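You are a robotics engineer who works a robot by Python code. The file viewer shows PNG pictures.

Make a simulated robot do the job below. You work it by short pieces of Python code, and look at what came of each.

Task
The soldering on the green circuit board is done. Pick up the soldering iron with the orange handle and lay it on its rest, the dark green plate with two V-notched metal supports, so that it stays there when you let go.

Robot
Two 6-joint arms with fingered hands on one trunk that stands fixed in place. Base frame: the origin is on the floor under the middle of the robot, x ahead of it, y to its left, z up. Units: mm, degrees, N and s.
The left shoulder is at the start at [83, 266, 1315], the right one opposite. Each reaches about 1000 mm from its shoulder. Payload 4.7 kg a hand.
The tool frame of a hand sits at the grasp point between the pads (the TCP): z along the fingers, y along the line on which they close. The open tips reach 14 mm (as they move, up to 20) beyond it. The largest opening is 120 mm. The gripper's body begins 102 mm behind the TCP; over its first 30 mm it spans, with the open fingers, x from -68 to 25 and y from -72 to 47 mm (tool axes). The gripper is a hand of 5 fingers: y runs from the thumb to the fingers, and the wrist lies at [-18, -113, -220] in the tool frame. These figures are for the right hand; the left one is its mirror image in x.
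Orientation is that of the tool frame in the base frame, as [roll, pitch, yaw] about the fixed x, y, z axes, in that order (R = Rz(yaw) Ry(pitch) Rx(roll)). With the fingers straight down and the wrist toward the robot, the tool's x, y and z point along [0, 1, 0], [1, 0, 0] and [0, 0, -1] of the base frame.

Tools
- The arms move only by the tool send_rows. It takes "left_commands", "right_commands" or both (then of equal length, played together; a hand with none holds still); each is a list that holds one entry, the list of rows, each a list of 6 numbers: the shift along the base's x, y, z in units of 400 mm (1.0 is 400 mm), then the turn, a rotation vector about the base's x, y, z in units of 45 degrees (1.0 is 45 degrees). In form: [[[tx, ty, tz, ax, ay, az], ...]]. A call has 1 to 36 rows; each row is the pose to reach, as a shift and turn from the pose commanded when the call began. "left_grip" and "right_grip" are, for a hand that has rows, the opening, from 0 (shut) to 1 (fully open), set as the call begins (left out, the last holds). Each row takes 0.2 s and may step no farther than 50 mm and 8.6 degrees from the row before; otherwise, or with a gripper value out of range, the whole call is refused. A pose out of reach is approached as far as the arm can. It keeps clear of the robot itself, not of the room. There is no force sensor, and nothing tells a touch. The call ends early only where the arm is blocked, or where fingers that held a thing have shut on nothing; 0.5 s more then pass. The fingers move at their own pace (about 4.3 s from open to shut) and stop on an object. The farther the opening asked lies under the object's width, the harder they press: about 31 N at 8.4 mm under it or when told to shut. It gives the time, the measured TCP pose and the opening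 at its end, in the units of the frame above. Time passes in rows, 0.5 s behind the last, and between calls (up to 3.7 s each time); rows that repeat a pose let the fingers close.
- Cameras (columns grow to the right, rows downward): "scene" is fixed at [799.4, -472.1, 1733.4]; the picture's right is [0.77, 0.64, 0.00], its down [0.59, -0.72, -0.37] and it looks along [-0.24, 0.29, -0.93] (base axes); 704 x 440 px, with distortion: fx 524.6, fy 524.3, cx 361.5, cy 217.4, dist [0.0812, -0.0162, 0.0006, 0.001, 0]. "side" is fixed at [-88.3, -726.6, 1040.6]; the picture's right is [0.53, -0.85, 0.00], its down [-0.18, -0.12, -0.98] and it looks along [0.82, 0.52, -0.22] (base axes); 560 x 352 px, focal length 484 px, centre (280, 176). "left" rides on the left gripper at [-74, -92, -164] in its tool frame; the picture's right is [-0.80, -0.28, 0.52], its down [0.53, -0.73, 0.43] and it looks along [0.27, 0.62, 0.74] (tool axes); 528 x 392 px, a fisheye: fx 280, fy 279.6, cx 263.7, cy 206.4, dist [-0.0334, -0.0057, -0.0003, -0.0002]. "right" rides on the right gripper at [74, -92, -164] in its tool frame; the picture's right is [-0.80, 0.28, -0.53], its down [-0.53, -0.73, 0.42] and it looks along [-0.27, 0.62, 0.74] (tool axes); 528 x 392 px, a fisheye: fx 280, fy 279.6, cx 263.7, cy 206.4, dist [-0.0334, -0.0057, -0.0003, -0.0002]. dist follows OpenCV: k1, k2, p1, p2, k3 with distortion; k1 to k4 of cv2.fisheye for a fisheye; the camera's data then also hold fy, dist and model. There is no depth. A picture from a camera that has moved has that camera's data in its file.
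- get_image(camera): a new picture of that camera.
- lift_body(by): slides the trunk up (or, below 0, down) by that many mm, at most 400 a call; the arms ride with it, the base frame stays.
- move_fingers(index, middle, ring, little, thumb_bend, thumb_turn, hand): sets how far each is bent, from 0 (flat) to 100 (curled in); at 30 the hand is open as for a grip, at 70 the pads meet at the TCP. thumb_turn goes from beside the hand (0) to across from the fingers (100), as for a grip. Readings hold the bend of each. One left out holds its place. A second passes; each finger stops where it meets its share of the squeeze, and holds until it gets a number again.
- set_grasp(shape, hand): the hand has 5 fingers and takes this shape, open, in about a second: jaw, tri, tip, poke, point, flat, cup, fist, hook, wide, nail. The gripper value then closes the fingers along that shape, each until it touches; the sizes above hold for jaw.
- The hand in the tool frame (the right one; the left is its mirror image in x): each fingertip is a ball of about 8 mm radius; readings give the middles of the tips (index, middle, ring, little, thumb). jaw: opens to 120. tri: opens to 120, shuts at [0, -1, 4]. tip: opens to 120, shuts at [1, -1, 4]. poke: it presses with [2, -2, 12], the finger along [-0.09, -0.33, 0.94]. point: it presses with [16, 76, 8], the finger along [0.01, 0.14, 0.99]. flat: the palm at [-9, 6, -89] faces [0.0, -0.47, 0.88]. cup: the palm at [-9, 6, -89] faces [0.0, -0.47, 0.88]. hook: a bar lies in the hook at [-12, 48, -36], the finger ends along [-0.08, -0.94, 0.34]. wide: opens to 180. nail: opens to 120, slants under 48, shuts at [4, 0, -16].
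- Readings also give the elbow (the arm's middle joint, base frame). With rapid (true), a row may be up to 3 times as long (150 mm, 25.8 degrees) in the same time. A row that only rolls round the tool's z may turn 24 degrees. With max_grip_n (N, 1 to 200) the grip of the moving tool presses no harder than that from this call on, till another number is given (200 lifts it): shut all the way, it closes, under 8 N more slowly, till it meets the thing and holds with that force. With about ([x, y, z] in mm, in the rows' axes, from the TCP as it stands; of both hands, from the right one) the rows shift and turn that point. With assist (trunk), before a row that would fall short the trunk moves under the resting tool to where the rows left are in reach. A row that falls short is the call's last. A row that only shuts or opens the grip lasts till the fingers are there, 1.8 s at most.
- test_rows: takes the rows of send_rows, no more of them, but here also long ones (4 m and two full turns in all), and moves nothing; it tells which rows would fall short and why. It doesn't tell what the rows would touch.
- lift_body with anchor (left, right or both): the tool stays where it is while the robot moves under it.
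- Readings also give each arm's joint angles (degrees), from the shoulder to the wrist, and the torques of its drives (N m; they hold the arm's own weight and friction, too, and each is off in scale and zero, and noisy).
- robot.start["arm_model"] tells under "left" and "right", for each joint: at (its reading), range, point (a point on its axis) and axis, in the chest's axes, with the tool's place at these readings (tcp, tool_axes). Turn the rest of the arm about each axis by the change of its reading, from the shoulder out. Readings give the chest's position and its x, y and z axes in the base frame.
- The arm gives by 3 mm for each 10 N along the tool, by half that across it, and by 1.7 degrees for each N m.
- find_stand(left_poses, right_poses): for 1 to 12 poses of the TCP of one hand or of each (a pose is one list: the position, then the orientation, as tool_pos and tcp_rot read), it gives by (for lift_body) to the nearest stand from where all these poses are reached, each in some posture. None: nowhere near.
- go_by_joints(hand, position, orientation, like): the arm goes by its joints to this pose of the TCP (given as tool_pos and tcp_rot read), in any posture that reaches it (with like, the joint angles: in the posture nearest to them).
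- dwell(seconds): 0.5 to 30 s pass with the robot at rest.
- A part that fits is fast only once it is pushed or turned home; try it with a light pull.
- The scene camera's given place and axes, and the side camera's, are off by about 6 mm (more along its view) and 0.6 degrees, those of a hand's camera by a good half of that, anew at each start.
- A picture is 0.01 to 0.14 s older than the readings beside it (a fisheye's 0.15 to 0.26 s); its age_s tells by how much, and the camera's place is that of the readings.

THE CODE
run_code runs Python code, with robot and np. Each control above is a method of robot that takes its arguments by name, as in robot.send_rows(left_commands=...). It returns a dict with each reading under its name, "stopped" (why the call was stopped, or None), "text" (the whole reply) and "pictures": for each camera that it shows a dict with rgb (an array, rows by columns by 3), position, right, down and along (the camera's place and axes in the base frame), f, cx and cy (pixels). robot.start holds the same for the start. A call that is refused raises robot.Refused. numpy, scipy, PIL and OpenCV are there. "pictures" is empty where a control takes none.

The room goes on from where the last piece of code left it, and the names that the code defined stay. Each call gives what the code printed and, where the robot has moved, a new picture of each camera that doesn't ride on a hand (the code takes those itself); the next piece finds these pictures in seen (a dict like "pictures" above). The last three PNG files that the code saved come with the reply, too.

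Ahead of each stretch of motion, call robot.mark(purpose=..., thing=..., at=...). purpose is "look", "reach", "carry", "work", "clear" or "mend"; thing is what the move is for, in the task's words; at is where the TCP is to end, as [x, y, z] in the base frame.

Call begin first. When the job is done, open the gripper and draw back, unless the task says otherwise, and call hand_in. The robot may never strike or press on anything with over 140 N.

Request:
begin()

```text
The code runs in /workdir/runs/start0.
time: 0.0
left_tool_pos: [728.6, 265.5, 971.6]
left_tcp_rot: [-180.0, -0.1, 90.1]
left_finger_gap: 119.9
left_shape: jaw
left_bend: [30.0, 30.0, 30.0, 30.0, 30.0, 97.0]
left_fingertips: [[-6.4, 68.7, 4.2], [12.9, 68.1, 4.7], [33.9, 68.6, -0.2], [51.1, 66.7, -21.8], [0.1, -69.4, 3.4]]
left_joint angles: [35.6, 14.7, 0.0, 99.2, 11.2, -96.4, 11.7]
left_joint torques: [21.63, 7.75, 0.31, 4.7, 0.16, 1.47, 0.37]
left_elbow: [357.6, 347.2, 994.2]
right_tool_pos: [384.6, -485.6, 992.2]
right_tcp_rot: [-179.9, -0.2, 90.1]
right_finger_gap: 119.5
right_shape: jaw
right_bend: [30.0, 30.0, 30.0, 30.0, 30.0, 97.0]
right_fingertips: [[7.4, 68.3, 5.0], [-12.5, 67.7, 5.3], [-32.6, 68.8, 0.9], [-50.4, 66.4, -21.9], [0.1, -69.7, 3.3]]
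right_joint angles: [-34.3, 101.8, 0.0, 140.4, 28.1, -41.3, 77.5]
right_joint torques: [6.27, 15.94, 3.29, 3.22, -0.8, 0.01, -0.11]
right_elbow: [61.4, -684.4, 1391.4]
trunk travel left (down, up): [-787.0, 153.0]
chest position: [4.4, -1.2, 1310.9]
chest axes: [[1.0, 0.0002, -0.0032], [-0.0002, 1.0, 0.0014], [0.0032, -0.0014, 1.0]]
at 0 s; pictures: scene, side
```

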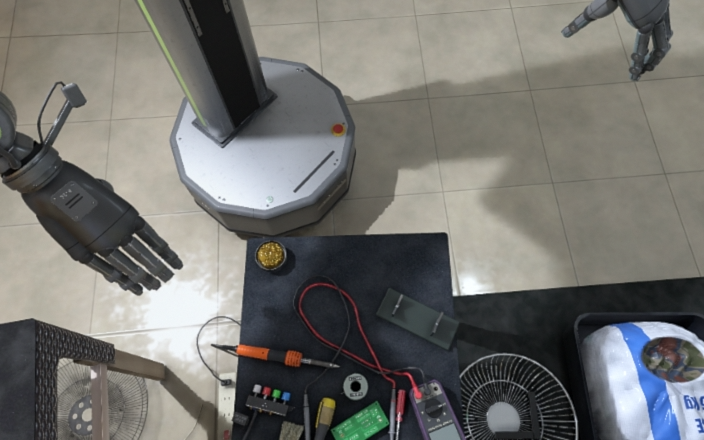

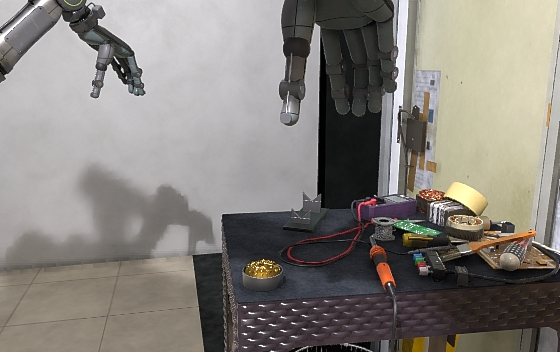

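```python
from PIL import Image
import cv2
S=robot.start
print(S.keys())
for c,p in S['pictures'].items():
    print(c,{k:(v if k!='rgb' else v.shape) for k,v in p.items()})
print(S['arm_model'])
def crop(p,box,s,name):
    im=Image.fromarray(p['rgb']).crop(box)
    im=im.resize((im.width*s,im.height*s),Image.BICUBIC); im.save(name)
crop(S['pictures']['scene'],(190,220,480,440),4,'a.png')
crop(S['pictures']['side'],(210,160,560,352),4,'b.png')
```

```text
dict_keys(['stopped', 'text', 'time', 'left_tool_pos', 'left_tcp_rot', 'left_finger_gap', 'left_shape', 'left_bend', 'left_fingertips', 'left_joint angles', 'left_joint torques', 'left_elbow', 'right_tool_pos', 'right_tcp_rot', 'right_finger_gap', 'right_shape', 'right_bend', 'right_fingertips', 'right_joint angles', 'right_joint torques', 'right_elbow', 'trunk travel left (down, up)', 'chest position', 'chest axes', 'pictures', 'arm_model'])
scene {'position': array([ 799.4, -472.1, 1733.4]), 'right': array([0.7716, 0.6361, 0.    ]), 'down': array([ 0.5902, -0.7159, -0.3731]), 'along': array([-0.2373,  0.2879, -0.9278]), 'f': 524.6, 'cx': 361.5, 'cy': 217.4, 'fy': 524.3, 'dist': array([ 0.0812, -0.0162,  0.0006,  0.001 ,  0.    ]), 'model': 'radial', 'age_s': 0.131, 'rgb': (440, 704, 3)}
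right {'position': array([ 292. , -410.1, 1157.2]), 'right': array([ 0.2802, -0.8044,  0.524 ]), 'down': array([-0.7331, -0.5317, -0.4242]), 'along': array([ 0.6197, -0.2653, -0.7386]), 'f': 280.0, 'cx': 263.7, 'cy': 206.4, 'fy': 279.6, 'dist': array([-0.0334, -0.0057, -0.0003, -0.0002]), 'model': 'fisheye', 'age_s': 0.193, 'rgb': (392, 528, 3)}
left {'position': array([ 636.1,  192.5, 1135.6]), 'right': array([-0.2794, -0.8039, -0.525 ]), 'down': array([-0.7337,  0.5315, -0.4232]), 'along': array([ 0.6193,  0.267 , -0.7383]), 'f': 280.0, 'cx': 263.7, 'cy': 206.4, 'fy': 279.6, 'dist': array([-0.0334, -0.0057, -0.0003, -0.0002]), 'model': 'fisheye', 'age_s': 0.237, 'rgb': (392, 528, 3)}
side {'position': array([ -88.3, -726.6, 1040.6]), 'right': array([ 0.5345, -0.8452,  0.    ]), 'down': array([-0.1842, -0.1165, -0.976 ]), 'along': array([ 0.8249,  0.5216, -0.218 ]), 'f': 483.6, 'cx': 280.0, 'cy': 176.0, 'age_s': 0.093, 'rgb': (352, 560, 3)}
{'left': {'at': [35.62, 14.69, 0.0, 99.22, 11.22, -96.35, 11.74], 'range': [[-66.0, 170.0], [-23.0, 147.0], [0.0, 0.0], [2.0, 144.0], [-164.0, 164.0], [-115.0, 115.0], [-172.0, 172.0]], 'point': [[65.8, 193.1, 0.3], [78.8, 267.4, 4.2], [153.7, 292.7, -96.6], [354.6, 346.1, -313.8], [451.3, 330.6, -265.3], [608.0, 286.1, -114.9], [641.3, 286.0, -158.6]], 'axis': [[0.0009, -0.9558, -0.2942], [0.8111, -0.1713, 0.5593], [0.0, 0.0, 0.0], [-0.0245, -0.9653, -0.2601], [-0.707, 0.2007, -0.6782], [-0.1616, -0.9794, -0.1214], [-0.6061, 0.0014, 0.7954]], 'slides': [False, False, False, False, False, False, False], 'tcp': [722.6, 267.8, -334.6], 'tool_axes': [[-0.0002, 1.0, -0.0019], [1.0, 0.0003, 0.0054], [0.0054, -0.0019, -1.0]]}, 'right': {'at': [-34.26, 101.85, 0.0, 140.4, 28.12, -41.31, 77.45], 'range': [[-66.0, 170.0], [-23.0, 147.0], [0.0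, 0.0], [2.0, 144.0], [-164.0, 164.0], [-115.0, 115.0], [-172.0, 172.0]], 'point': [[65.8, -189.4, 0.8], [53.2, -263.8, 4.6], [46.4, -388.6, 33.0], [57.4, -684.9, 82.0], [136.3, -642.1, 19.8], [262.4, -499.4, -93.7], [295.8, -499.4, -137.5]], 'axis': [[-0.0009, -0.9549, 0.2969], [-0.8282, 0.1671, 0.5349], [0.0, 0.0, 0.0], [0.5579, 0.1554, 0.8152], [0.5689, 0.6436, -0.512], [0.7769, -0.2162, 0.5914], [0.6055, -0.0012, -0.7958]], 'slides': [False, False, False, False, False, False, False], 'tcp': [376.9, -481.9, -313.5], 'tool_axes': [[-0.0002, 1.0, -0.0017], [1.0, 0.0002, 0.0046], [0.0046, -0.0017, -1.0]]}}
at 0 s; pictures: a.png, b.png
```

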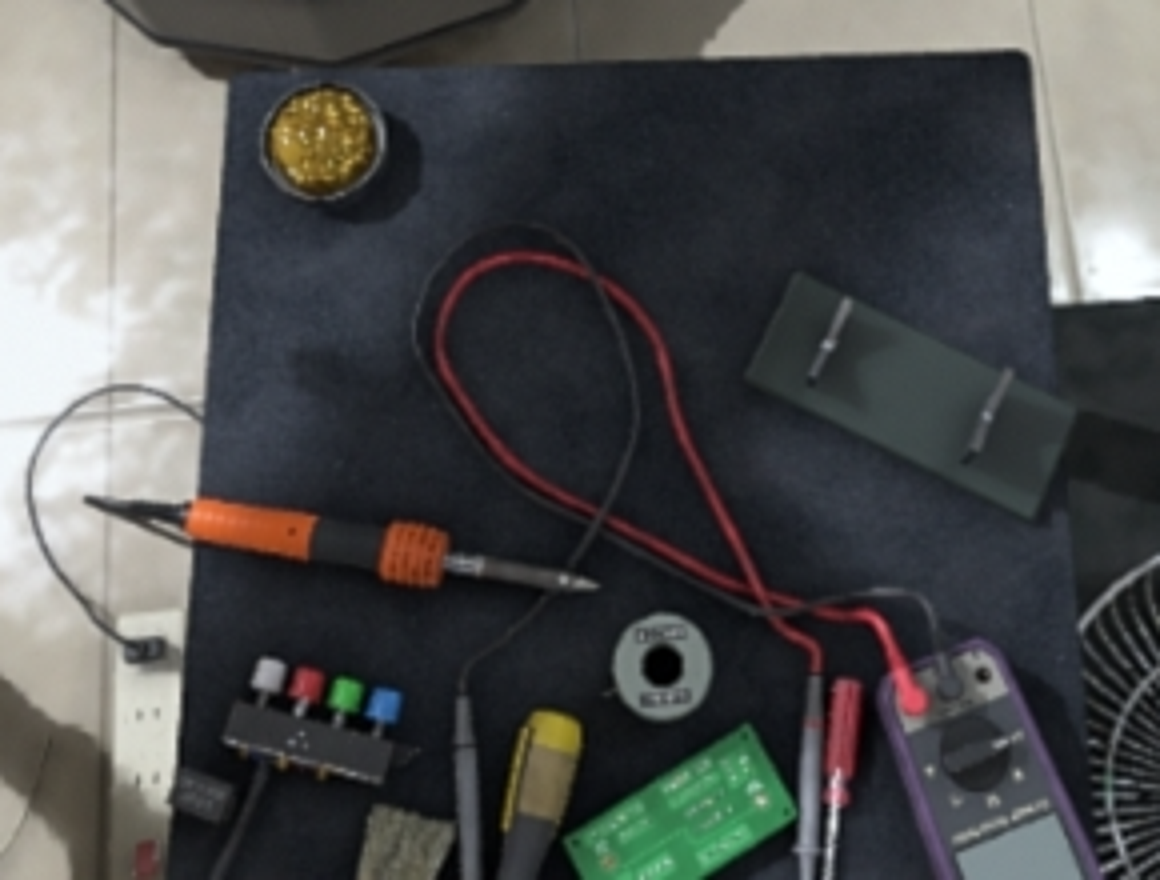

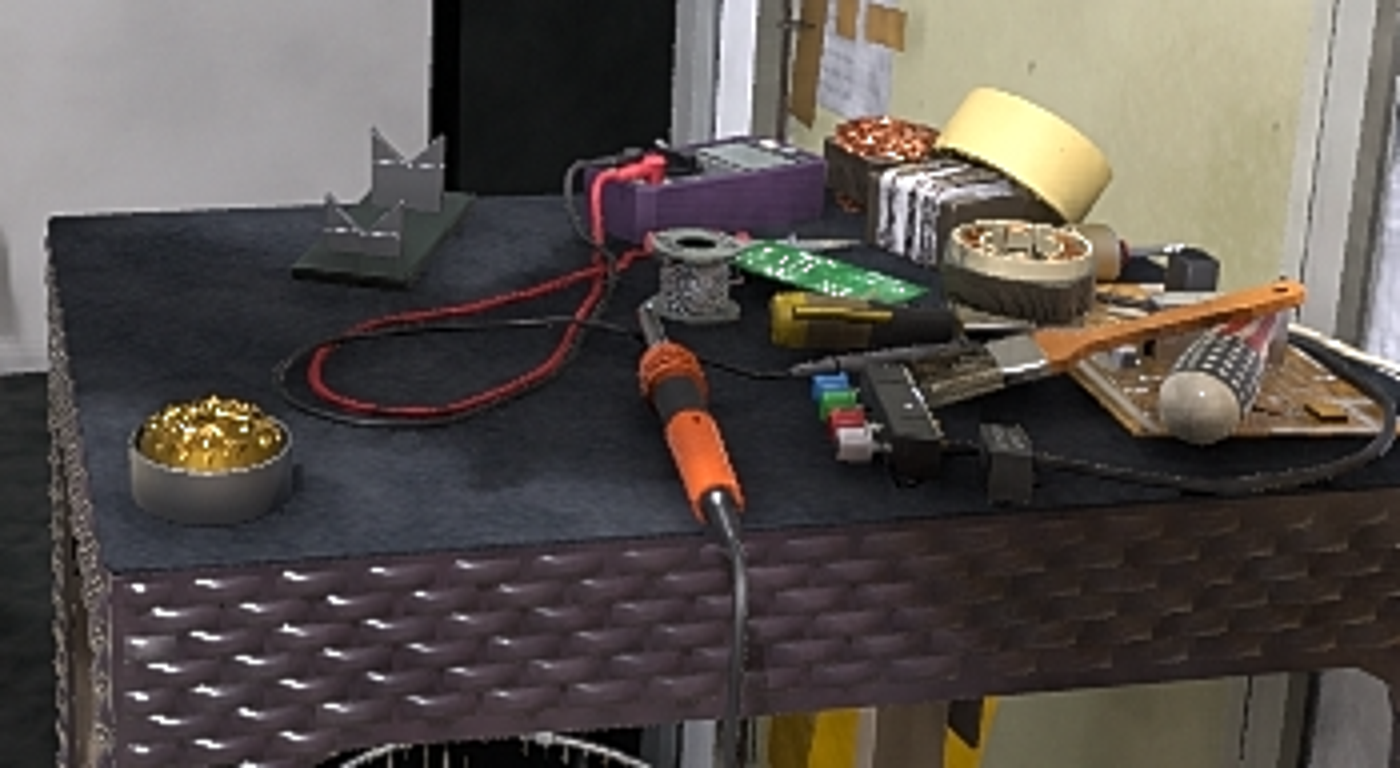

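```python
def K(p): return np.array([[p['f'],0,p['cx']],[0,p.get('fy',p['f']),p['cy']],[0,0,1.]])
def Rc(p): return np.array([p['right'],p['down'],p['along']],float)
def ray(p,uv):
    uv=np.array(uv,float).reshape(1,1,2)
    m=p.get('model')
    if m=='fisheye': n=cv2.fisheye.undistortPoints(uv,K(p),np.array(p['dist'],float))
    elif m=='radial': n=cv2.undistortPoints(uv,K(p),np.array(p['dist'],float))
    else: n=cv2.undistortPoints(uv,K(p),None)
    n=n.ravel(); d=Rc(p).T@np.array([n[0],n[1],1]); return np.array(p['position'],float),d/np.linalg.norm(d)
def proj(p,X):
    X=np.array(X,float).reshape(-1,3); c=(X-p['position'])@Rc(p).T
    m=p.get('model'); z=np.zeros(3)
    if m=='fisheye': u,_=cv2.fisheye.projectPoints(c.reshape(-1,1,3),z,z,K(p),np.array(p['dist'],float))
    else: u,_=cv2.projectPoints(c.reshape(-1,1,3),z,z,K(p),np.array(p['dist'],float) if m=='radial' else None)
    return u.reshape(-1,2)
def tri(*obs):
    A=np.zeros((3,3));b=np.zeros(3);rs=[]
    for p,uv in obs:
        o,d=ray(p,uv);M=np.eye(3)-np.outer(d,d);A+=M;b+=M@o;rs.append((o,M))
    X=np.linalg.solve(A,b); return X.round(1),[round(float(np.linalg.norm(M@(X-o))),1) for o,M in rs]
def onz(p,uv,z):
    o,d=ray(p,uv); return (o+d*(z-o[2])/d[2]).round(1)
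P0=S['pictures']; sc=P0['scene']; sd=P0['side']
A=lambda u,v:(190+(u+.5)/4-.5,220+(v+.5)/4-.5)
B=lambda u,v:(210+(u+.5)/4-.5,160+(v+.5)/4-.5)
for n,a,b in [('corner near',(230,73),(110,572)),('corner far',(1027,52),(50,216)),('tip',(598,586),(646,305)),('butt',(190,520),(720,502)),('plate c1',(797,271),(292,268)),('plate c2',(746,377),(408,277)),('plate c3',(1036,518),(474,194)),('V low',(829,344),(364,230)),('V hi',(987,416),(409,164)),('low earA',(848,299),(328,194)),('low earB',(812,380),(402,200)),('hi earA',(1010,369),(373,127)),('hi earB',(968,460),(443,136)),('spool',(662,664),(694,241))]:
    print(n,tri((sc,A(*a)),(sd,B(*b))))
Image.fromarray(P0['right']['rgb']).resize((1584,1176),Image.BICUBIC).save('a.png')
crop(sc,(365,275,475,365),10,'b.png')
crop(sd,(270,180,345,240),14,'c.png')
```

```text
corner near (array([ 394.3, -346.3,  727.2]), [4.8, 4.8])
corner far (array([698. , -78.6, 731.3]), [1.4, 1.4])
tip (array([ 701.2, -418.7,  744.2]), [3.5, 3.5])
butt (array([ 535.8, -514.2,  737.9]), [2.7, 2.7])
plate c1 (array([ 679.7, -244.3,  736.7]), [2.5, 2.5])
plate c2 (array([ 693.2, -301. ,  738.5]), [3.1, 3.1])
plate c3 (array([ 836.2, -265.4,  738.7]), [2.2, 2.2])
V low (array([ 714.6, -265.1,  750.3]), [2.2, 2.2])
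V hi (array([ 791.8, -248.2,  763.9]), [2.4, 2.4])
low earA (array([ 710. , -246.6,  767.3]), [2.4, 2.4])
low earB (array([ 719.6, -285.5,  767.5]), [0.6, 0.6])
hi earA (array([ 787.4, -228.6,  782.6]), [2.1, 2.1])
hi earB (array([ 795.5, -270.1,  780.8]), [1.1, 1.1])
spool (array([ 745.4, -425.4,  763.4]), [2.0, 2.0])
at 0 s; pictures: a.png, b.png, c.png
```

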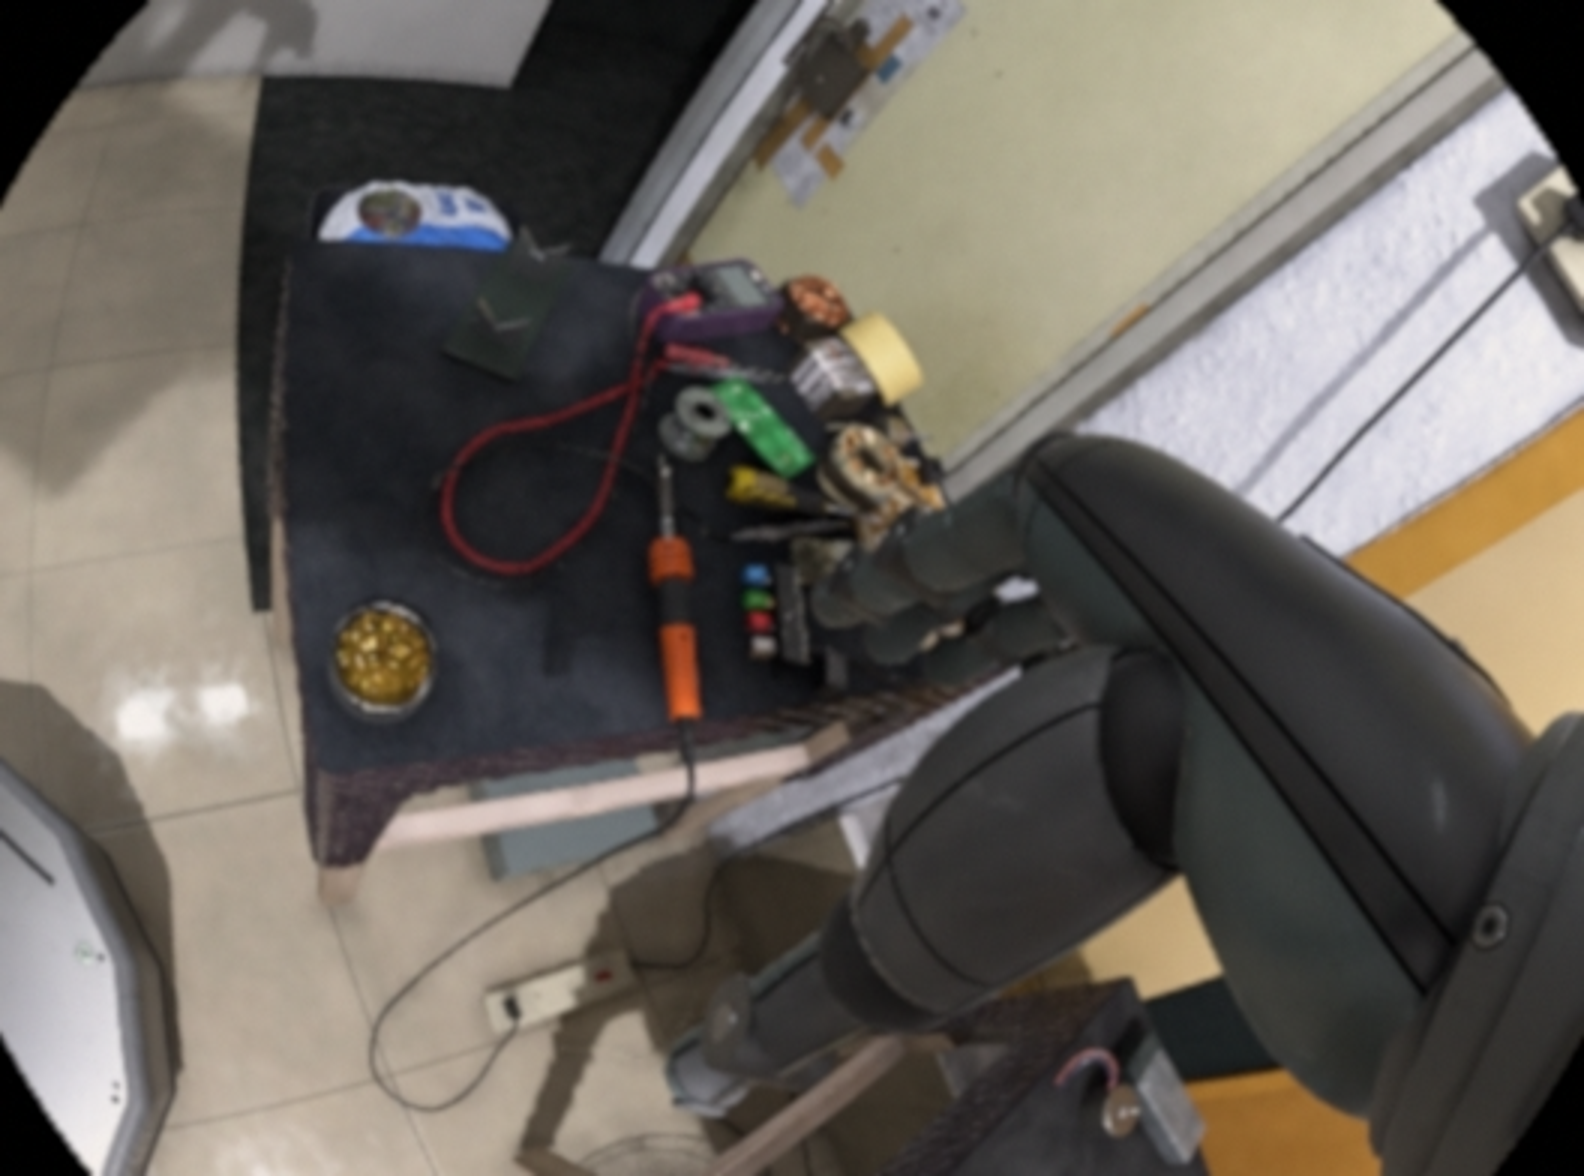

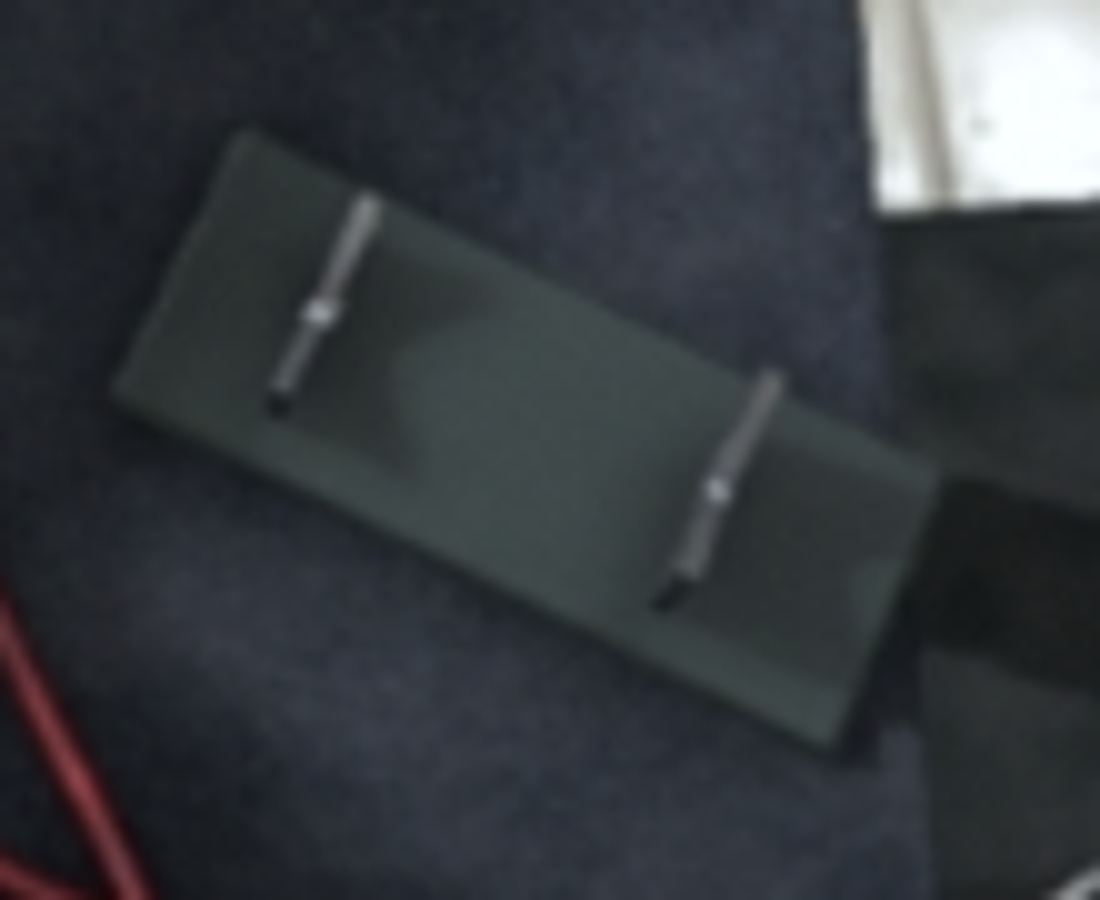

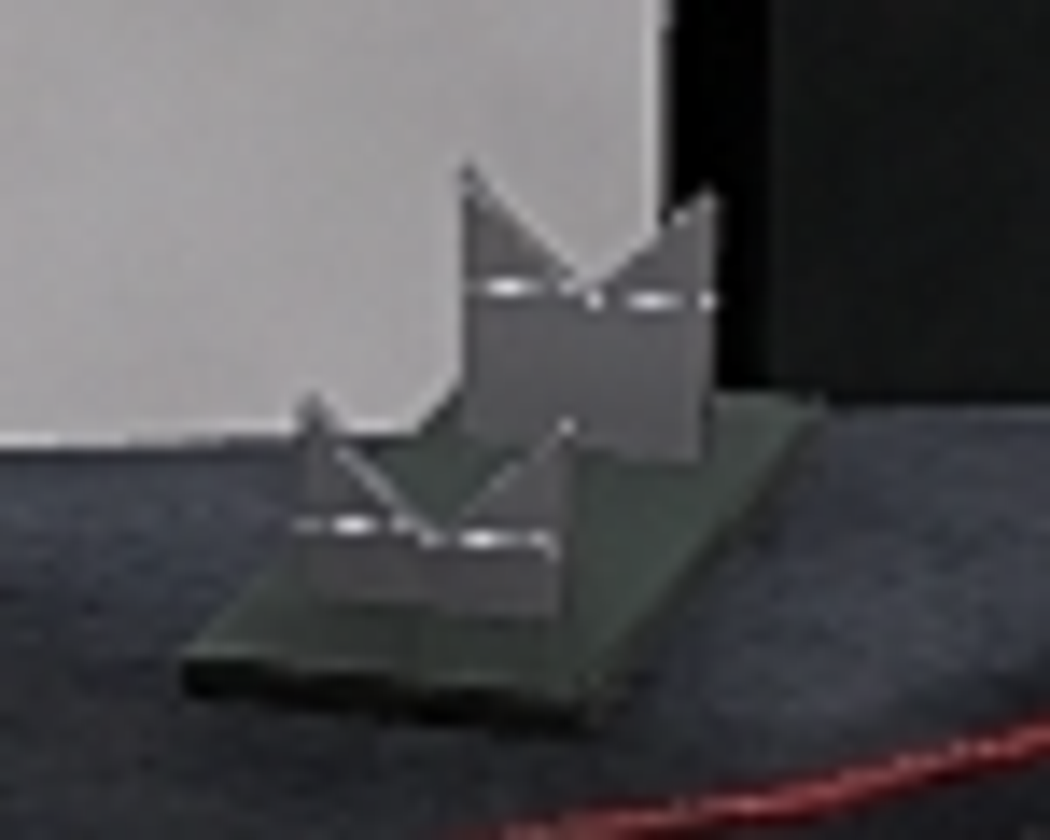

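```python
r=robot.get_image(camera='scene'); print(r.keys(), r.get('time'))
def snap(c,n=4):
    ps=[robot.get_image(camera=c)['pictures'][c] for i in range(n)]
    p=dict(ps[-1]); p['rgb']=np.mean([q['rgb'].astype(float) for q in ps],0).round().astype(np.uint8); return p
sc=snap('scene');sd=snap('side');rh0=snap('right');lh0=snap('left')
def crop(p,box,s,name,g=0.7,pts=None):
    a=(255*(p['rgb']/255.)**g).astype(np.uint8)
    im=Image.fromarray(a).crop(box)
    im=np.array(im.resize((im.width*s,im.height*s),Image.BICUBIC))
    if pts is not None:
        for u in proj(p,pts):
            cv2.circle(im,(int(round((u[0]-box[0]+.5)*s-.5)),int(round((u[1]-box[1]+.5)*s-.5))),3,(0,255,255),-1)
    Image.fromarray(im).save(name)
    return lambda u,v:(box[0]+(u+.5)/s-.5,box[1]+(v+.5)/s-.5)
fa=crop(sc,(200,320,360,420),9,'a.png')
fb=crop(sd,(345,215,455,315),10,'b.png')
fc=crop(rh0,(90,60,290,270),6,'c.png')
```

```text
dict_keys(['stopped', 'text', 'taken', 'pictures']) None
at 0 s; pictures: a.png, b.png, c.png
```

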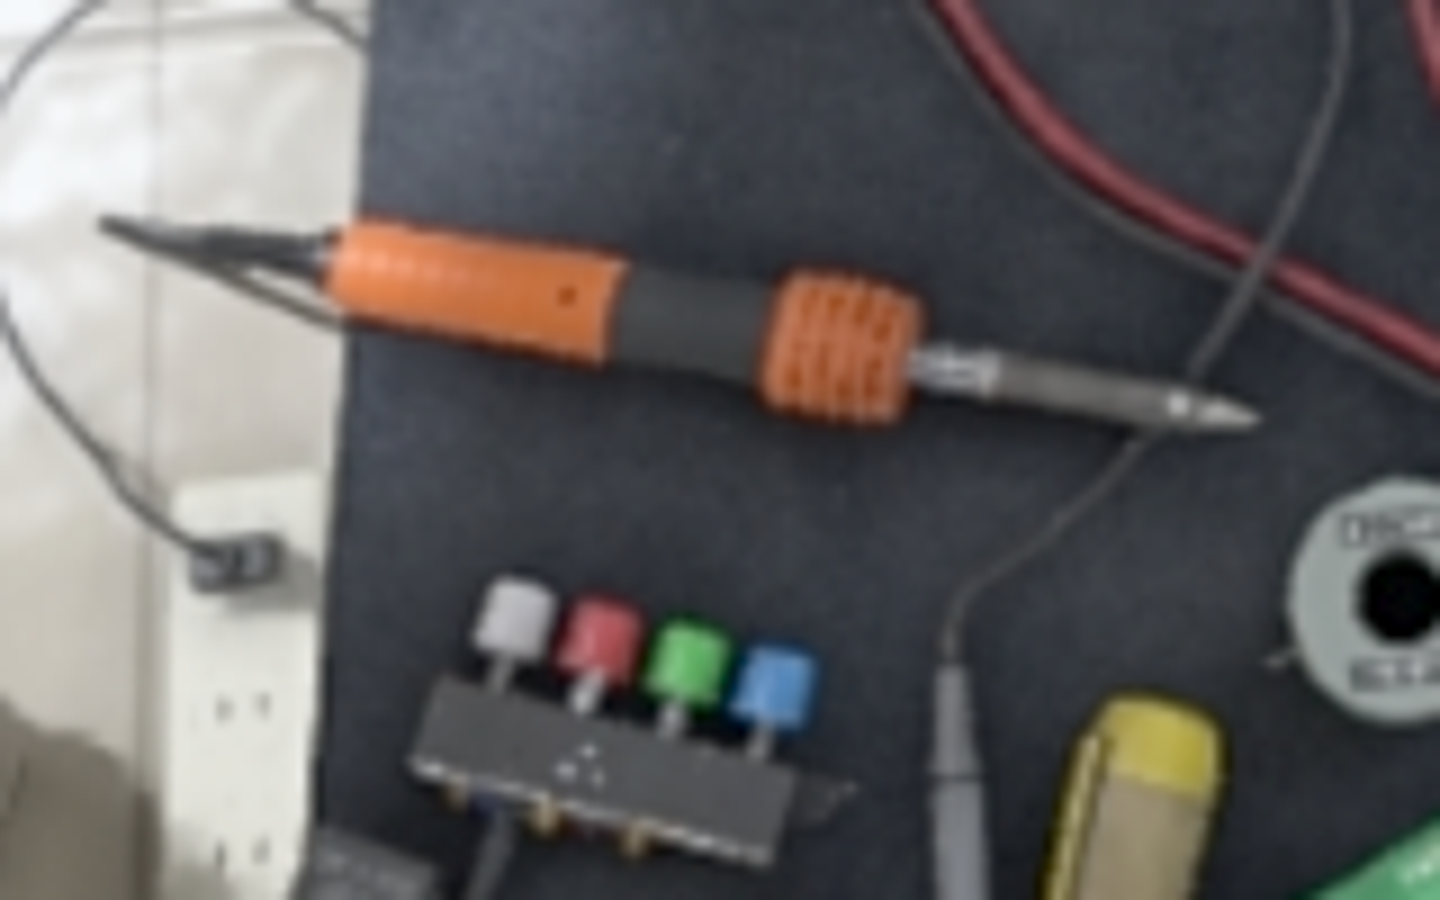

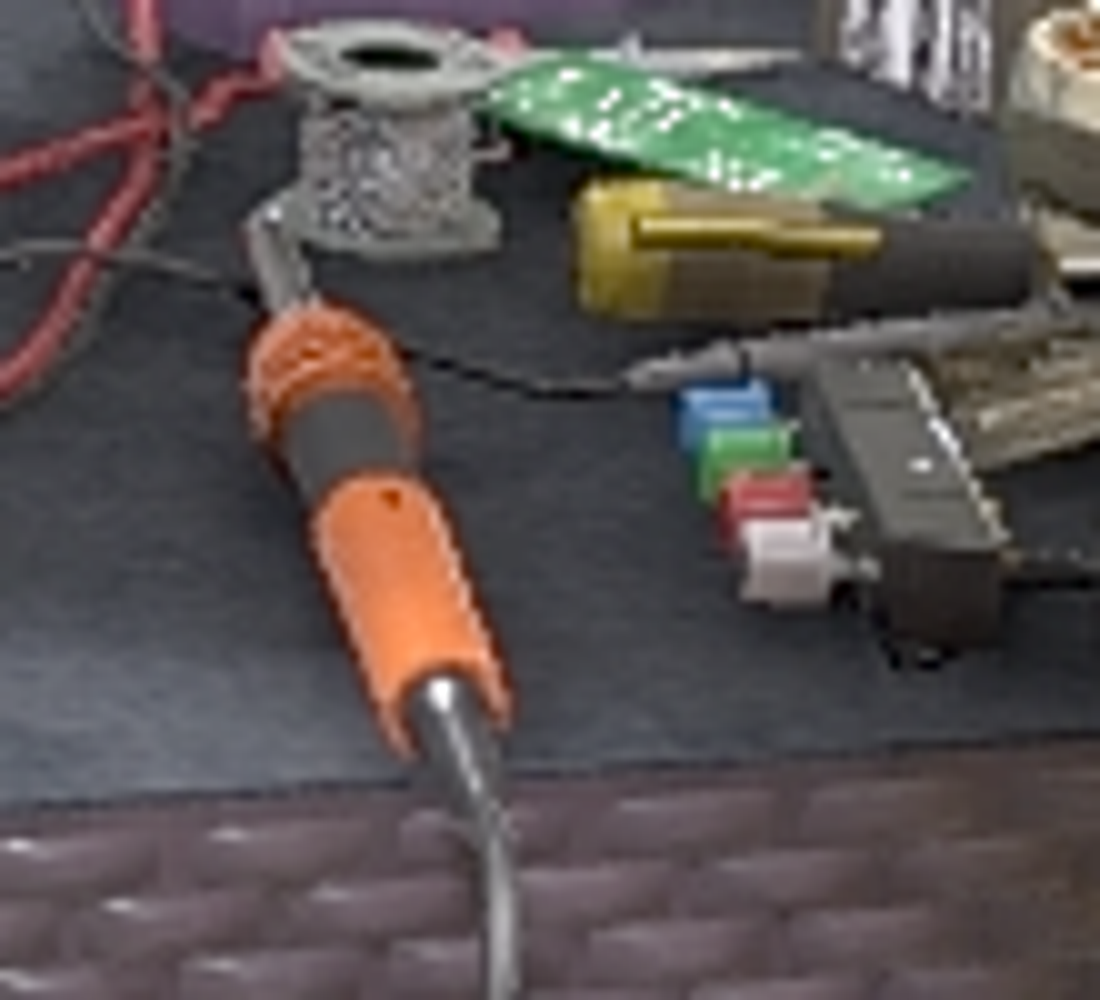

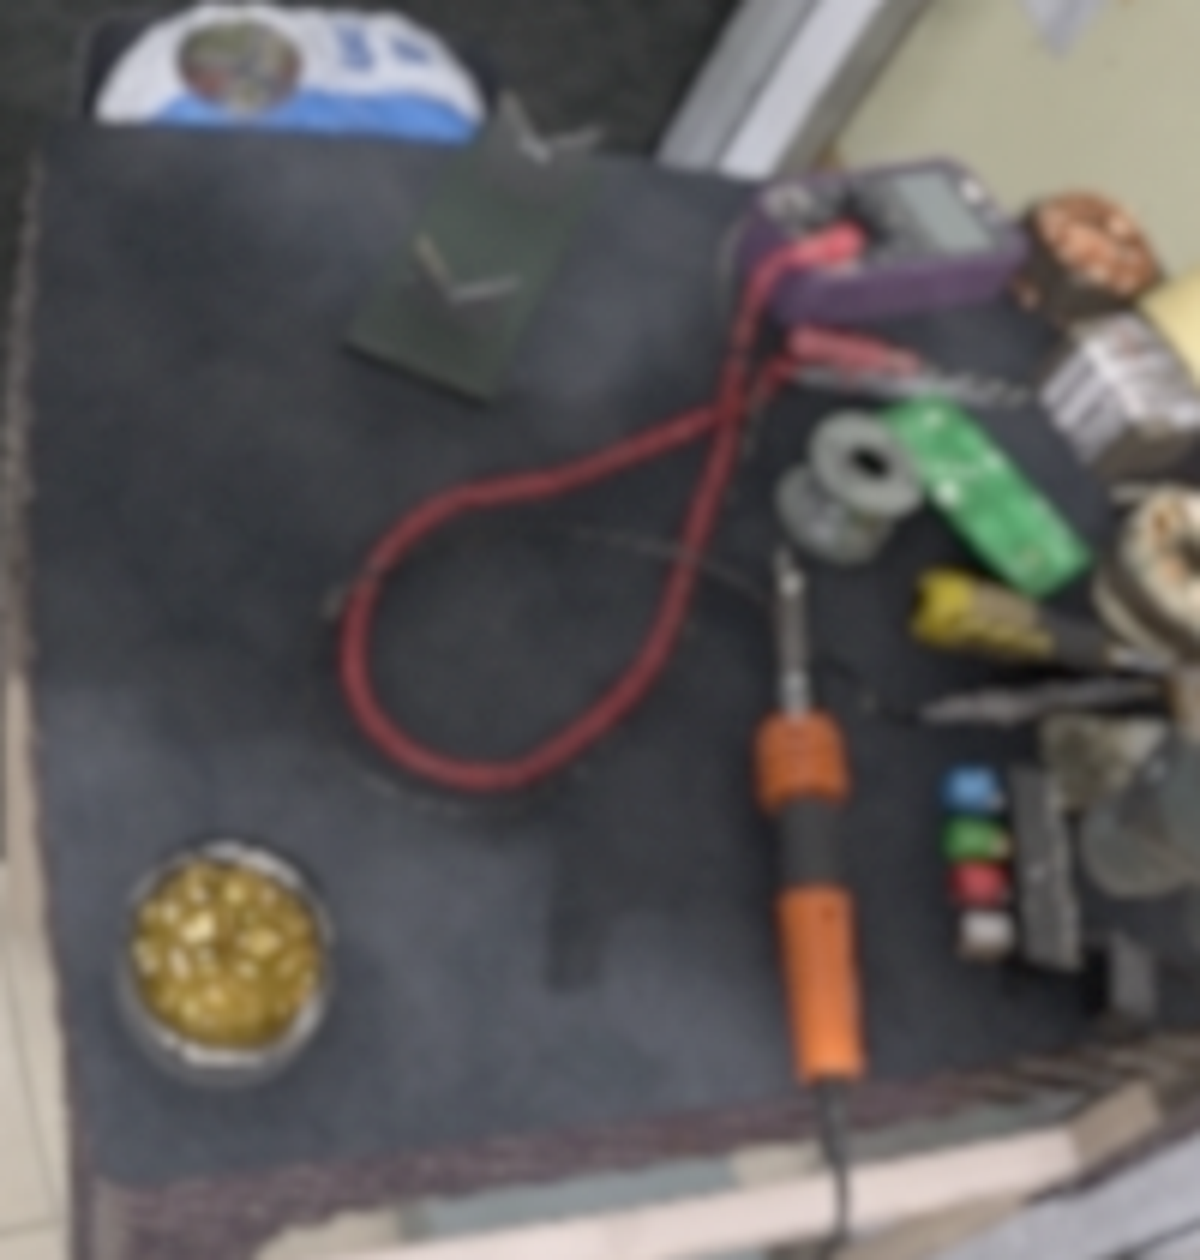

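```python
from scipy.optimize import least_squares
from scipy.spatial.transform import Rotation as Rot
mk=lambda box,s:(lambda u,v:(box[0]+(u+.5)/s-.5,box[1]+(v+.5)/s-.5))
ga=mk((365,275),10);gb=mk((270,180),14)
OBS=[]
def add(cam,p,f,d,sig=0.5):
    for n,uv in d.items(): OBS.append((cam,p,n,f(*uv),sig))
add('scene',sc,fa,dict(tip=(1262,418),butt=(335,262),dot=(568,293),spool=(1398,598),blue=(775,687),white=(513,617)))
add('side',sd,fb,dict(tip=(272,198),dot=(392,497),spool=(390,55),butt=(450,712),white=(787,562)))
add('right',rh0,fc,dict(tip=(783,548),dot=(829,913),spool=(869,461),butt=(832,1080),Vl=(452,297),Vh=(541,157),lA=(420,237),lB=(516,285),hA=(505,92),hB=(603,129),c1=(347,340),c2=(489,397),blue=(972,790),white=(984,935)),0.6)
add('right',rh0,fc,dict(cn=(97,1185),cf=(45,122)),1.5)
add('scene',sc,A,dict(cn=(230,73),cf=(1029,50)),1.2);add('side',sd,B,dict(cn=(110,572),cf=(50,216)),1.5)
add('scene',sc,ga,dict(Vl=(321,313),Vh=(717,489),lA=(372,197),lB=(283,392),hA=(774,372),hB=(686,573),c1=(243,125),c2=(110,388),c3=(835,750)))
add('side',sd,gb,dict(Vl=(432,533),Vh=(590,290),lA=(308,393),lB=(572,420),hA=(466,160),hB=(714,187),c1=(181,655),c2=(588,695),c3=(826,398)))
CAM=['scene','side','right']
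def corr(p,c):
    q=dict(p);R=Rc(p);q['position']=np.array(p['position'])+R.T@c[:3]
    R2=Rot.from_rotvec(np.radians(c[3:])).as_matrix()@R
    q['right'],q['down'],q['along']=R2;return q
def BA():
    global PT,CC
    names=[n for n in dict.fromkeys(o[2] for o in OBS) if sum(o[2]==n for o in OBS)>1]
    X0=np.array([tri(*[(o[1],o[3]) for o in OBS if o[2]==n])[0] for n in names])
    sg=np.array([[4,4,7,.4,.4,.4],[4,4,7,.4,.4,.4],[2.2,2.2,3.5,.23,.23,.23]])
    ob=[o for o in OBS if o[2] in names]
    def f(x):
        c=x[:18].reshape(3,6);X=x[18:].reshape(-1,3)
        r=[(c/sg).ravel()]
        for cam,p,n,uv,s in ob: r.append((proj(corr(p,c[CAM.index(cam)]),X[names.index(n)])[0]-uv)/s)
        return np.concatenate(r)
    s=least_squares(f,np.r_[np.zeros(18),X0.ravel()],loss='soft_l1',f_scale=1.5,diff_step=None)
    CC=dict(zip(CAM,s.x[:18].reshape(3,6)));PT=dict(zip(names,s.x[18:].reshape(-1,3)))
    sd_=np.sqrt(np.diag(np.linalg.inv(s.jac.T@s.jac)))[18:].reshape(-1,3)
    for k in CC: print(k,CC[k].round(2))
    for i,n in enumerate(names): print(n,PT[n].round(1),sd_[i].round(1))
    r=s.fun[18:].reshape(-1,2)
    print('rms',np.sqrt((r**2).mean()),[(o[0],o[2],e.round(1)) for o,e in zip(ob,r) if np.abs(e).max()>2])
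BA()
scc=corr(sc,CC['scene'])
ax=PT['tip']-PT['butt'];print(np.linalg.norm(ax),np.degrees(np.arctan2(ax[1],ax[0])));ax/=np.linalg.norm(ax)
lat=np.array([-ax[1],ax[0],0])
for n,uv in dict(b1=(352,220),b2=(335,305),o1=(628,262),o2=(605,366),g1=(780,290),g2=(760,380),c1=(830,270),c2=(812,418),ce=(915,362),s1=(1080,368),s2=(1074,410),sl=(995,376),se=(1185,405),wh=(525,580),rd=(610,598),gr=(697,620),bl=(788,648),probe=(955,650)).items():
    X=onz(scc,fa(*uv),PT['butt'][2]+3)-PT['butt'];print(n,round(X@ax,1),round(X@lat,1))
d=PT['Vh']-PT['Vl'];print(d,np.degrees(np.arctan2(d[1],d[0])))
Image.fromarray(lh0['rgb']).resize((1056,784),Image.BICUBIC).save('a.png')
```

```text
scene [-0.21  2.39  1.69  0.61  0.07  0.16]
side [ 0.79  0.54  0.2   0.5  -0.28  0.06]
right [-0.37 -0.29 -2.39 -0.12  0.1  -0.08]
tip [ 707.9 -424.9  736.8] [4.5 3.1 5.3]
butt [ 539.6 -521.1  729.4] [3.7 2.9 4.9]
dot [ 583.4 -495.6  740.6] [3.8 2.9 4.9]
spool [ 751.6 -432.9  753.5] [4.7 3.1 5.2]
blue [ 665.7 -524.1  731.9] [4.2 3.1 5.4]
white [ 616.2 -547.7  730.1] [4.  3.1 5. ]
Vl [ 719.4 -271.6  738.7] [4.7 3.4 5.5]
Vh [ 796.9 -254.7  753.7] [5.2 3.5 5.7]
lA [ 715.1 -252.7  758.1] [4.7 3.4 5.4]
lB [ 724.3 -291.2  757.1] [4.7 3.3 5.4]
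hA [ 792.5 -234.6  772.7] [5.2 3.5 5.5]
hB [ 801.8 -273.6  772.8] [5.2 3.4 5.5]
c1 [ 684.3 -250.7  727.1] [4.6 3.4 5.6]
c2 [ 697.2 -307.3  728.3] [4.6 3.2 5.5]
cn [ 398.2 -352.9  718.7] [3.6 3.1 5.5]
cf [702.8 -83.4 719.3] [5.3 5.  6.7]
c3 [ 842.1 -272.8  728.1] [5.6 3.6 6.1]
rms 0.5176362933999384 [('side', 'tip', array([-2.3,  0.2])), ('right', 'Vh', array([-1.2, -2.2]))]
193.98068424673704 29.776176416200087
b1 1.9 8.2
b2 3.0 -8.8
o1 59.8 9.4
o2 60.1 -11.4
g1 91.7 9.1
g2 91.8 -8.8
c1 100.8 14.7
c2 103.8 -14.3
ce 122.1 -0.1
s1 155.4 4.4
s2 155.9 -3.8
sl 138.7 -0.0
se 177.9 1.0
wh 54.3 -53.9
rd 71.9 -54.4
gr 90.0 -55.5
bl 109.0 -57.7
probe 141.8 -52.5
[77.56863865 16.9101584  14.92587206] 12.29820902093288
at 0 s; pictures: a.png
```

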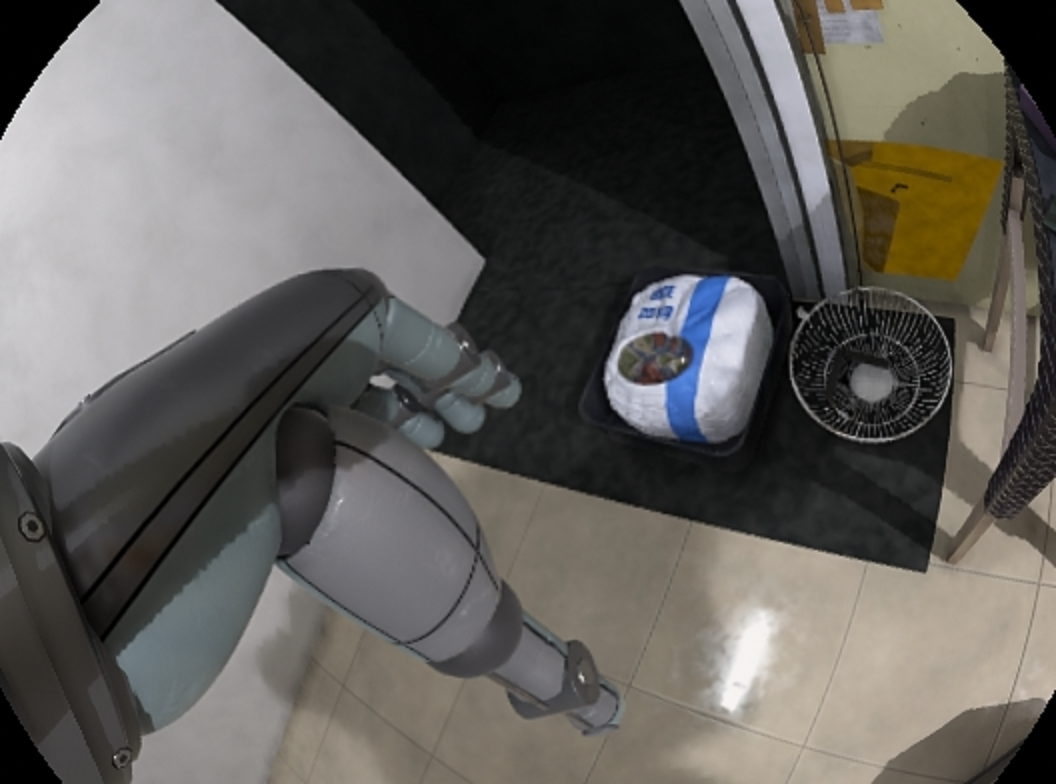

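```python
def Rtool(yaw,tilt=0,lean=0):
    # tool x along heading yaw, raised by tilt; lean about tool x
    return Rot.from_euler('z',yaw,degrees=True)*Rot.from_euler('y',-tilt,degrees=True)*Rot.from_euler('x',180+lean,degrees=True)
cur_p=np.array(S['right_tool_pos'],float);cur_R=Rot.from_euler('xyz',S['right_tcp_rot'],degrees=True)
def row(p,R): return [float(v) for v in np.r_[(np.array(p)-cur_p)/400,(R*cur_R.inv()).as_rotvec(degrees=True)/45]]
G=PT['butt']+ax*77+[0,0,8]
dr=d/np.linalg.norm(d[:2]);dr[2]=0
Pl=PT['Vl']+dr*28+[0,0,25]
print(G,Pl)
way=[(G+[0,0,90],Rtool(29.8,2)),(G,Rtool(29.8,2)),(G+[0,0,90],Rtool(29.8,2)),(Pl+[0,0,60],Rtool(12.3,4)),(Pl,Rtool(12.3,4)),(Pl+[0,0,120],Rtool(12.3,4))]
print(robot.test_rows(right_commands=[[row(*w) for w in way]])['text'])
print(robot.find_stand(right_poses=[[float(v) for v in np.r_[p,R.as_euler('xyz',degrees=True)]] for p,R in way])['text'])
print('plug',onz(scc,(226,382),40),'cup',onz(scc,(270,255),745))
```

```text
[ 606.41288996 -482.91841891  740.31846012] [ 746.72147873 -265.63402772  763.72806423]
every row is in reach
right fingertips at the last pose, as now bent (base frame): [[765.0, -329.0, 883.0], [745.0, -334.0, 881.0], [726.0, -339.0, 884.0], [706.0, -341.0, 905.0], [729.0, -197.0, 883.0]]
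by: None
plug [ 405.  -644.7   40. ] cup [ 467.3 -352.9  745. ]
at 0 s; pictures: scene, side
```

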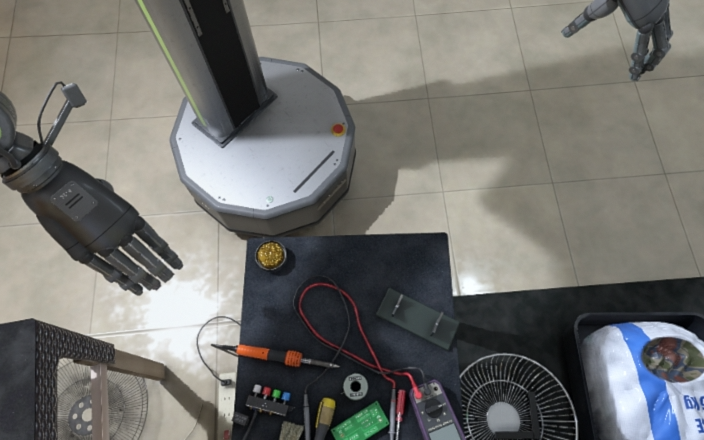

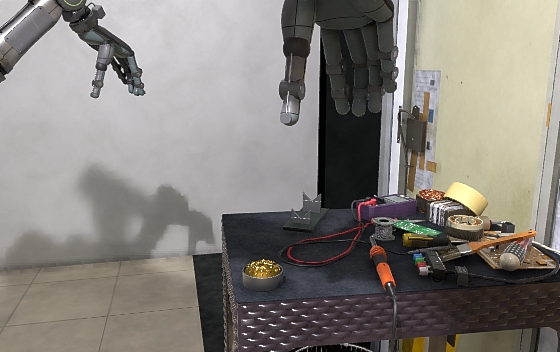

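```python
M=S['arm_model']['right'];q0=np.array(M['at']);rng=np.array(M['range'])
CP=np.array(S['chest position']);CA=np.array(S['chest axes']).T
def fk(q,dz=0):
    R=np.eye(3);t=np.zeros(3);pts=[]
    for i in range(7):
        a=np.array(M['axis'][i]);p=np.array(M['point'][i]);pts.append(CA@(R@p+t)+CP+[0,0,dz])
        if np.linalg.norm(a)<.5: continue
        Ri=Rot.from_rotvec(a/np.linalg.norm(a)*np.radians(q[i]-q0[i])).as_matrix()
        t=t+R@(p-Ri@p);R=R@Ri
    return CA@(R@np.array(M['tcp'])+t)+CP+[0,0,dz],Rot.from_matrix(CA@R@np.array(M['tool_axes']).T),pts
J=[0,1,3,4,5,6]
def ik(p,R,qs,dz=0):
    def f(x):
        q=np.zeros(7);q[J]=x;a,b,_=fk(q,dz);return np.r_[a-p,(b*R.inv()).as_rotvec()*300]
    s=least_squares(f,np.clip(qs[J],rng[J,0]+.01,rng[J,1]-.01),bounds=(rng[J,0],rng[J,1]));q=np.zeros(7);q[J]=s.x;return q,np.linalg.norm(s.fun)
for dz in (0,-100,-200,100):
    q=q0.copy();print('dz',dz)
    pp,RR=cur_p+[0,0,dz],cur_R
    for p,R in way:
        for t in np.linspace(0,1,5)[1:]:
            q,e=ik(pp+(p-pp)*t,Rot.from_rotvec((R*RR.inv()).as_rotvec()*t)*RR,q,dz)
        pp,RR=p,R
        print(q.round(0),round(e,1),fk(q,dz)[2][3].round(0))
for p,R in way: print(R.as_euler('xyz',degrees=True),robot.find_stand(right_poses=[[float(v) for v in np.r_[p,R.as_euler('xyz',degrees=True)]]])['text'])
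```

```text
dz 0
[ 15.  24.   0. 100.  -8. -96.  61.] 0.0 [ 220. -433.  945.]
[ 13.  20.   0.  89. -12. -82.  63.] 0.0 [ 202. -405.  927.]
[ 15.  24.   0. 100.  -8. -96.  61.] 0.0 [ 220. -433.  945.]
[ 40.  -0.   0.  65. -34. -97.  84.] 0.0 [ 372. -228. 1001.]
[ 40.  -1.   0.  55. -34. -89.  90.] 0.0 [ 369. -225.  999.]
[  42.    0.    0.   72.  -34. -105.   80.] 0.0 [ 383. -230. 1011.]
dz -100
[  21.   30.    0.  109.   -2. -110.   60.] 0.0 [ 257. -468.  880.]
[ 16.  25.   0. 101.  -7. -98.  61.] 0.0 [ 223. -436.  848.]
[  21.   30.    0.  109.   -2. -110.   60.] 0.0 [ 257. -468.  880.]
[  44.    1.    0.   76.  -34. -109.   77.] 0.0 [ 394. -232.  922.]
[  41.    0.    0.   70.  -34. -102.   81.] 0.0 [ 379. -229.  907.]
[  47.    2.    0.   79.  -34. -115.   73.] 4.9 [ 412. -234.  942.]
dz -200
[  25.   40.    0.  114.   11. -115.   64.] 32.6 [ 279. -523.  835.]
[  22.   31.    0.  110.   -1. -112.   60.] 0.0 [ 261. -471.  784.]
[  25.   40.    0.  114.   11. -115.   64.] 32.6 [ 279. -523.  835.]
[  49.    3.    0.   80.  -35. -115.   71.] 25.3 [ 422. -233.  853.]
[  46.    2.    0.   79.  -34. -114.   74.] 0.0 [ 407. -234.  835.]
[  53.    3.    0.   81.  -37. -115.   68.] 54.0 [ 438. -231.  875.]
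dz 100
[ 13.  19.   0.  87. -12. -81.  64.] 0.0 [ 201. -403. 1026.]
[ 13.  16.   0.  71. -17. -66.  68.] 0.0 [ 206. -381. 1021.]
[ 13.  19.   0.  87. -12. -81.  64.] 0.0 [ 201. -403. 1026.]
[ 41.  -1.   0.  46. -34. -82.  95.] 0.0 [ 374. -223. 1104.]
[ 47.  -1.   0.  22. -35. -68. 106.] 0.0 [ 407. -214. 1138.]
[ 40.  -1.   0.  59. -34. -91.  88.] 0.0 [ 369. -226. 1098.]
[180.   -2.   29.8] by: 0.0
[180.   -2.   29.8] by: 0.0
[180.   -2.   29.8] by: 0.0
[180.   -4.   12.3] by: -100.0
[180.   -4.   12.3] by: -200.0
[180.   -4.   12.3] by: 0.0
at 0 s; pictures: scene, side
```

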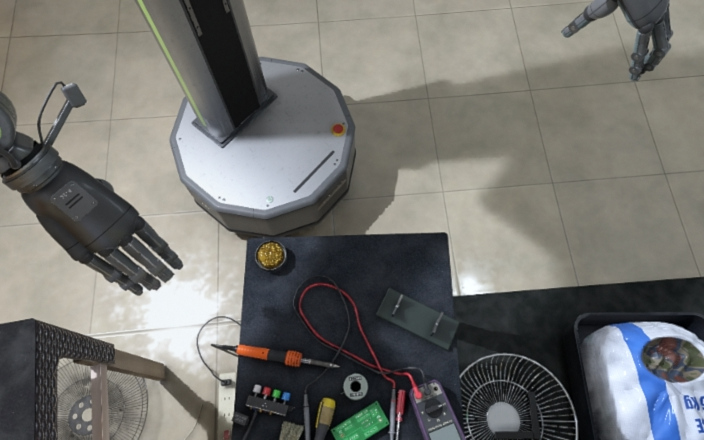

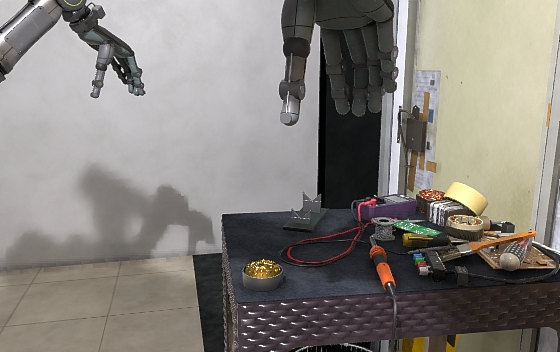

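```python
def show(r):
    print('stopped',r['stopped'],'t',r.get('time'))
    for k in ('right_tool_pos','right_tcp_rot','right_finger_gap','right_bend','right_fingertips','right_joint angles','right_joint torques','chest position'): print(' ',k,np.array(r[k]).tolist())
def send(poses,grip=None,**kw):
    global cur_p,cur_R,last
    a=dict(right_commands=[[row(*w) for w in poses]],**kw)
    if grip is not None:a['right_grip']=float(grip)
    last=robot.send_rows(**a)
    if last['stopped'] is None: cur_p,cur_R=np.array(poses[-1][0],float),poses[-1][1]
    else: print(last['text'])
    show(last);return last
def path(p,R,n,ctrl=()):
    P=[cur_p]+[np.array(c,float) for c in ctrl]+[np.array(p,float)];rv=(R*cur_R.inv()).as_rotvec();out=[]
    for i in range(1,n+1):
        t=i/n;t=t*t*(3-2*t);Q=P
        while len(Q)>1:Q=[a+(b-a)*t for a,b in zip(Q[:-1],Q[1:])]
        out.append((Q[0],Rot.from_rotvec(rv*t)*cur_R))
    return out
robot.mark(purpose='reach',thing='soldering iron with the orange handle',at=[float(v) for v in G.round(0)])
r=robot.set_grasp(shape='tri',hand='right');show(r)
r=send(path(G+[0,0,65],Rtool(29.8,2.5),16,[G+[-20,0,200]]),grip=46/120)
rh1=snap('right');sd1=snap('side');sc1=snap('scene')
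f1=crop(rh1,(0,0,528,392),3,'a.png')
```

```text
stopped None t 0.9
  right_tool_pos [384.2, -485.4, 992.1]
  right_tcp_rot [-179.8, -0.2, 90.0]
  right_finger_gap 118.3
  right_bend [31.0, 30.0, 94.0, 92.0, 31.0, 97.0]
  right_fingertips [[10.4, 67.5, 3.8], [-10.6, 67.6, 4.3], [-30.2, -8.8, -62.7], [-42.6, -11.4, -65.1], [0.0, -68.8, 2.4]]
  right_joint angles [-34.3, 101.9, 0.0, 140.4, 28.2, -41.2, 77.5]
  right_joint torques [6.06, 16.35, 3.07, 3.15, -0.76, 0.11, -0.16]
  chest position [4.3, -1.1, 1310.9]
stopped None t 5.4
  right_tool_pos [601.5, -483.7, 807.1]
  right_tcp_rot [-180.0, -2.1, 29.7]
  right_finger_gap 44.4
  right_bend [55.0, 55.0, 95.0, 96.0, 56.0, 100.0]
  right_fingertips [[9.5, 31.2, 5.4], [-10.3, 31.1, 5.2], [-28.6, -7.8, -66.1], [-43.3, -10.4, -72.4], [-0.5, -32.5, 4.0]]
  right_joint angles [13.6, 23.2, 0.0, 99.4, -8.5, -93.5, 61.7]
  right_joint torques [17.22, 10.57, 2.79, 9.48, -0.96, 0.49, -0.18]
  chest position [5.5, -1.4, 1310.3]
at 5 s; pictures: scene, side, a.png
```

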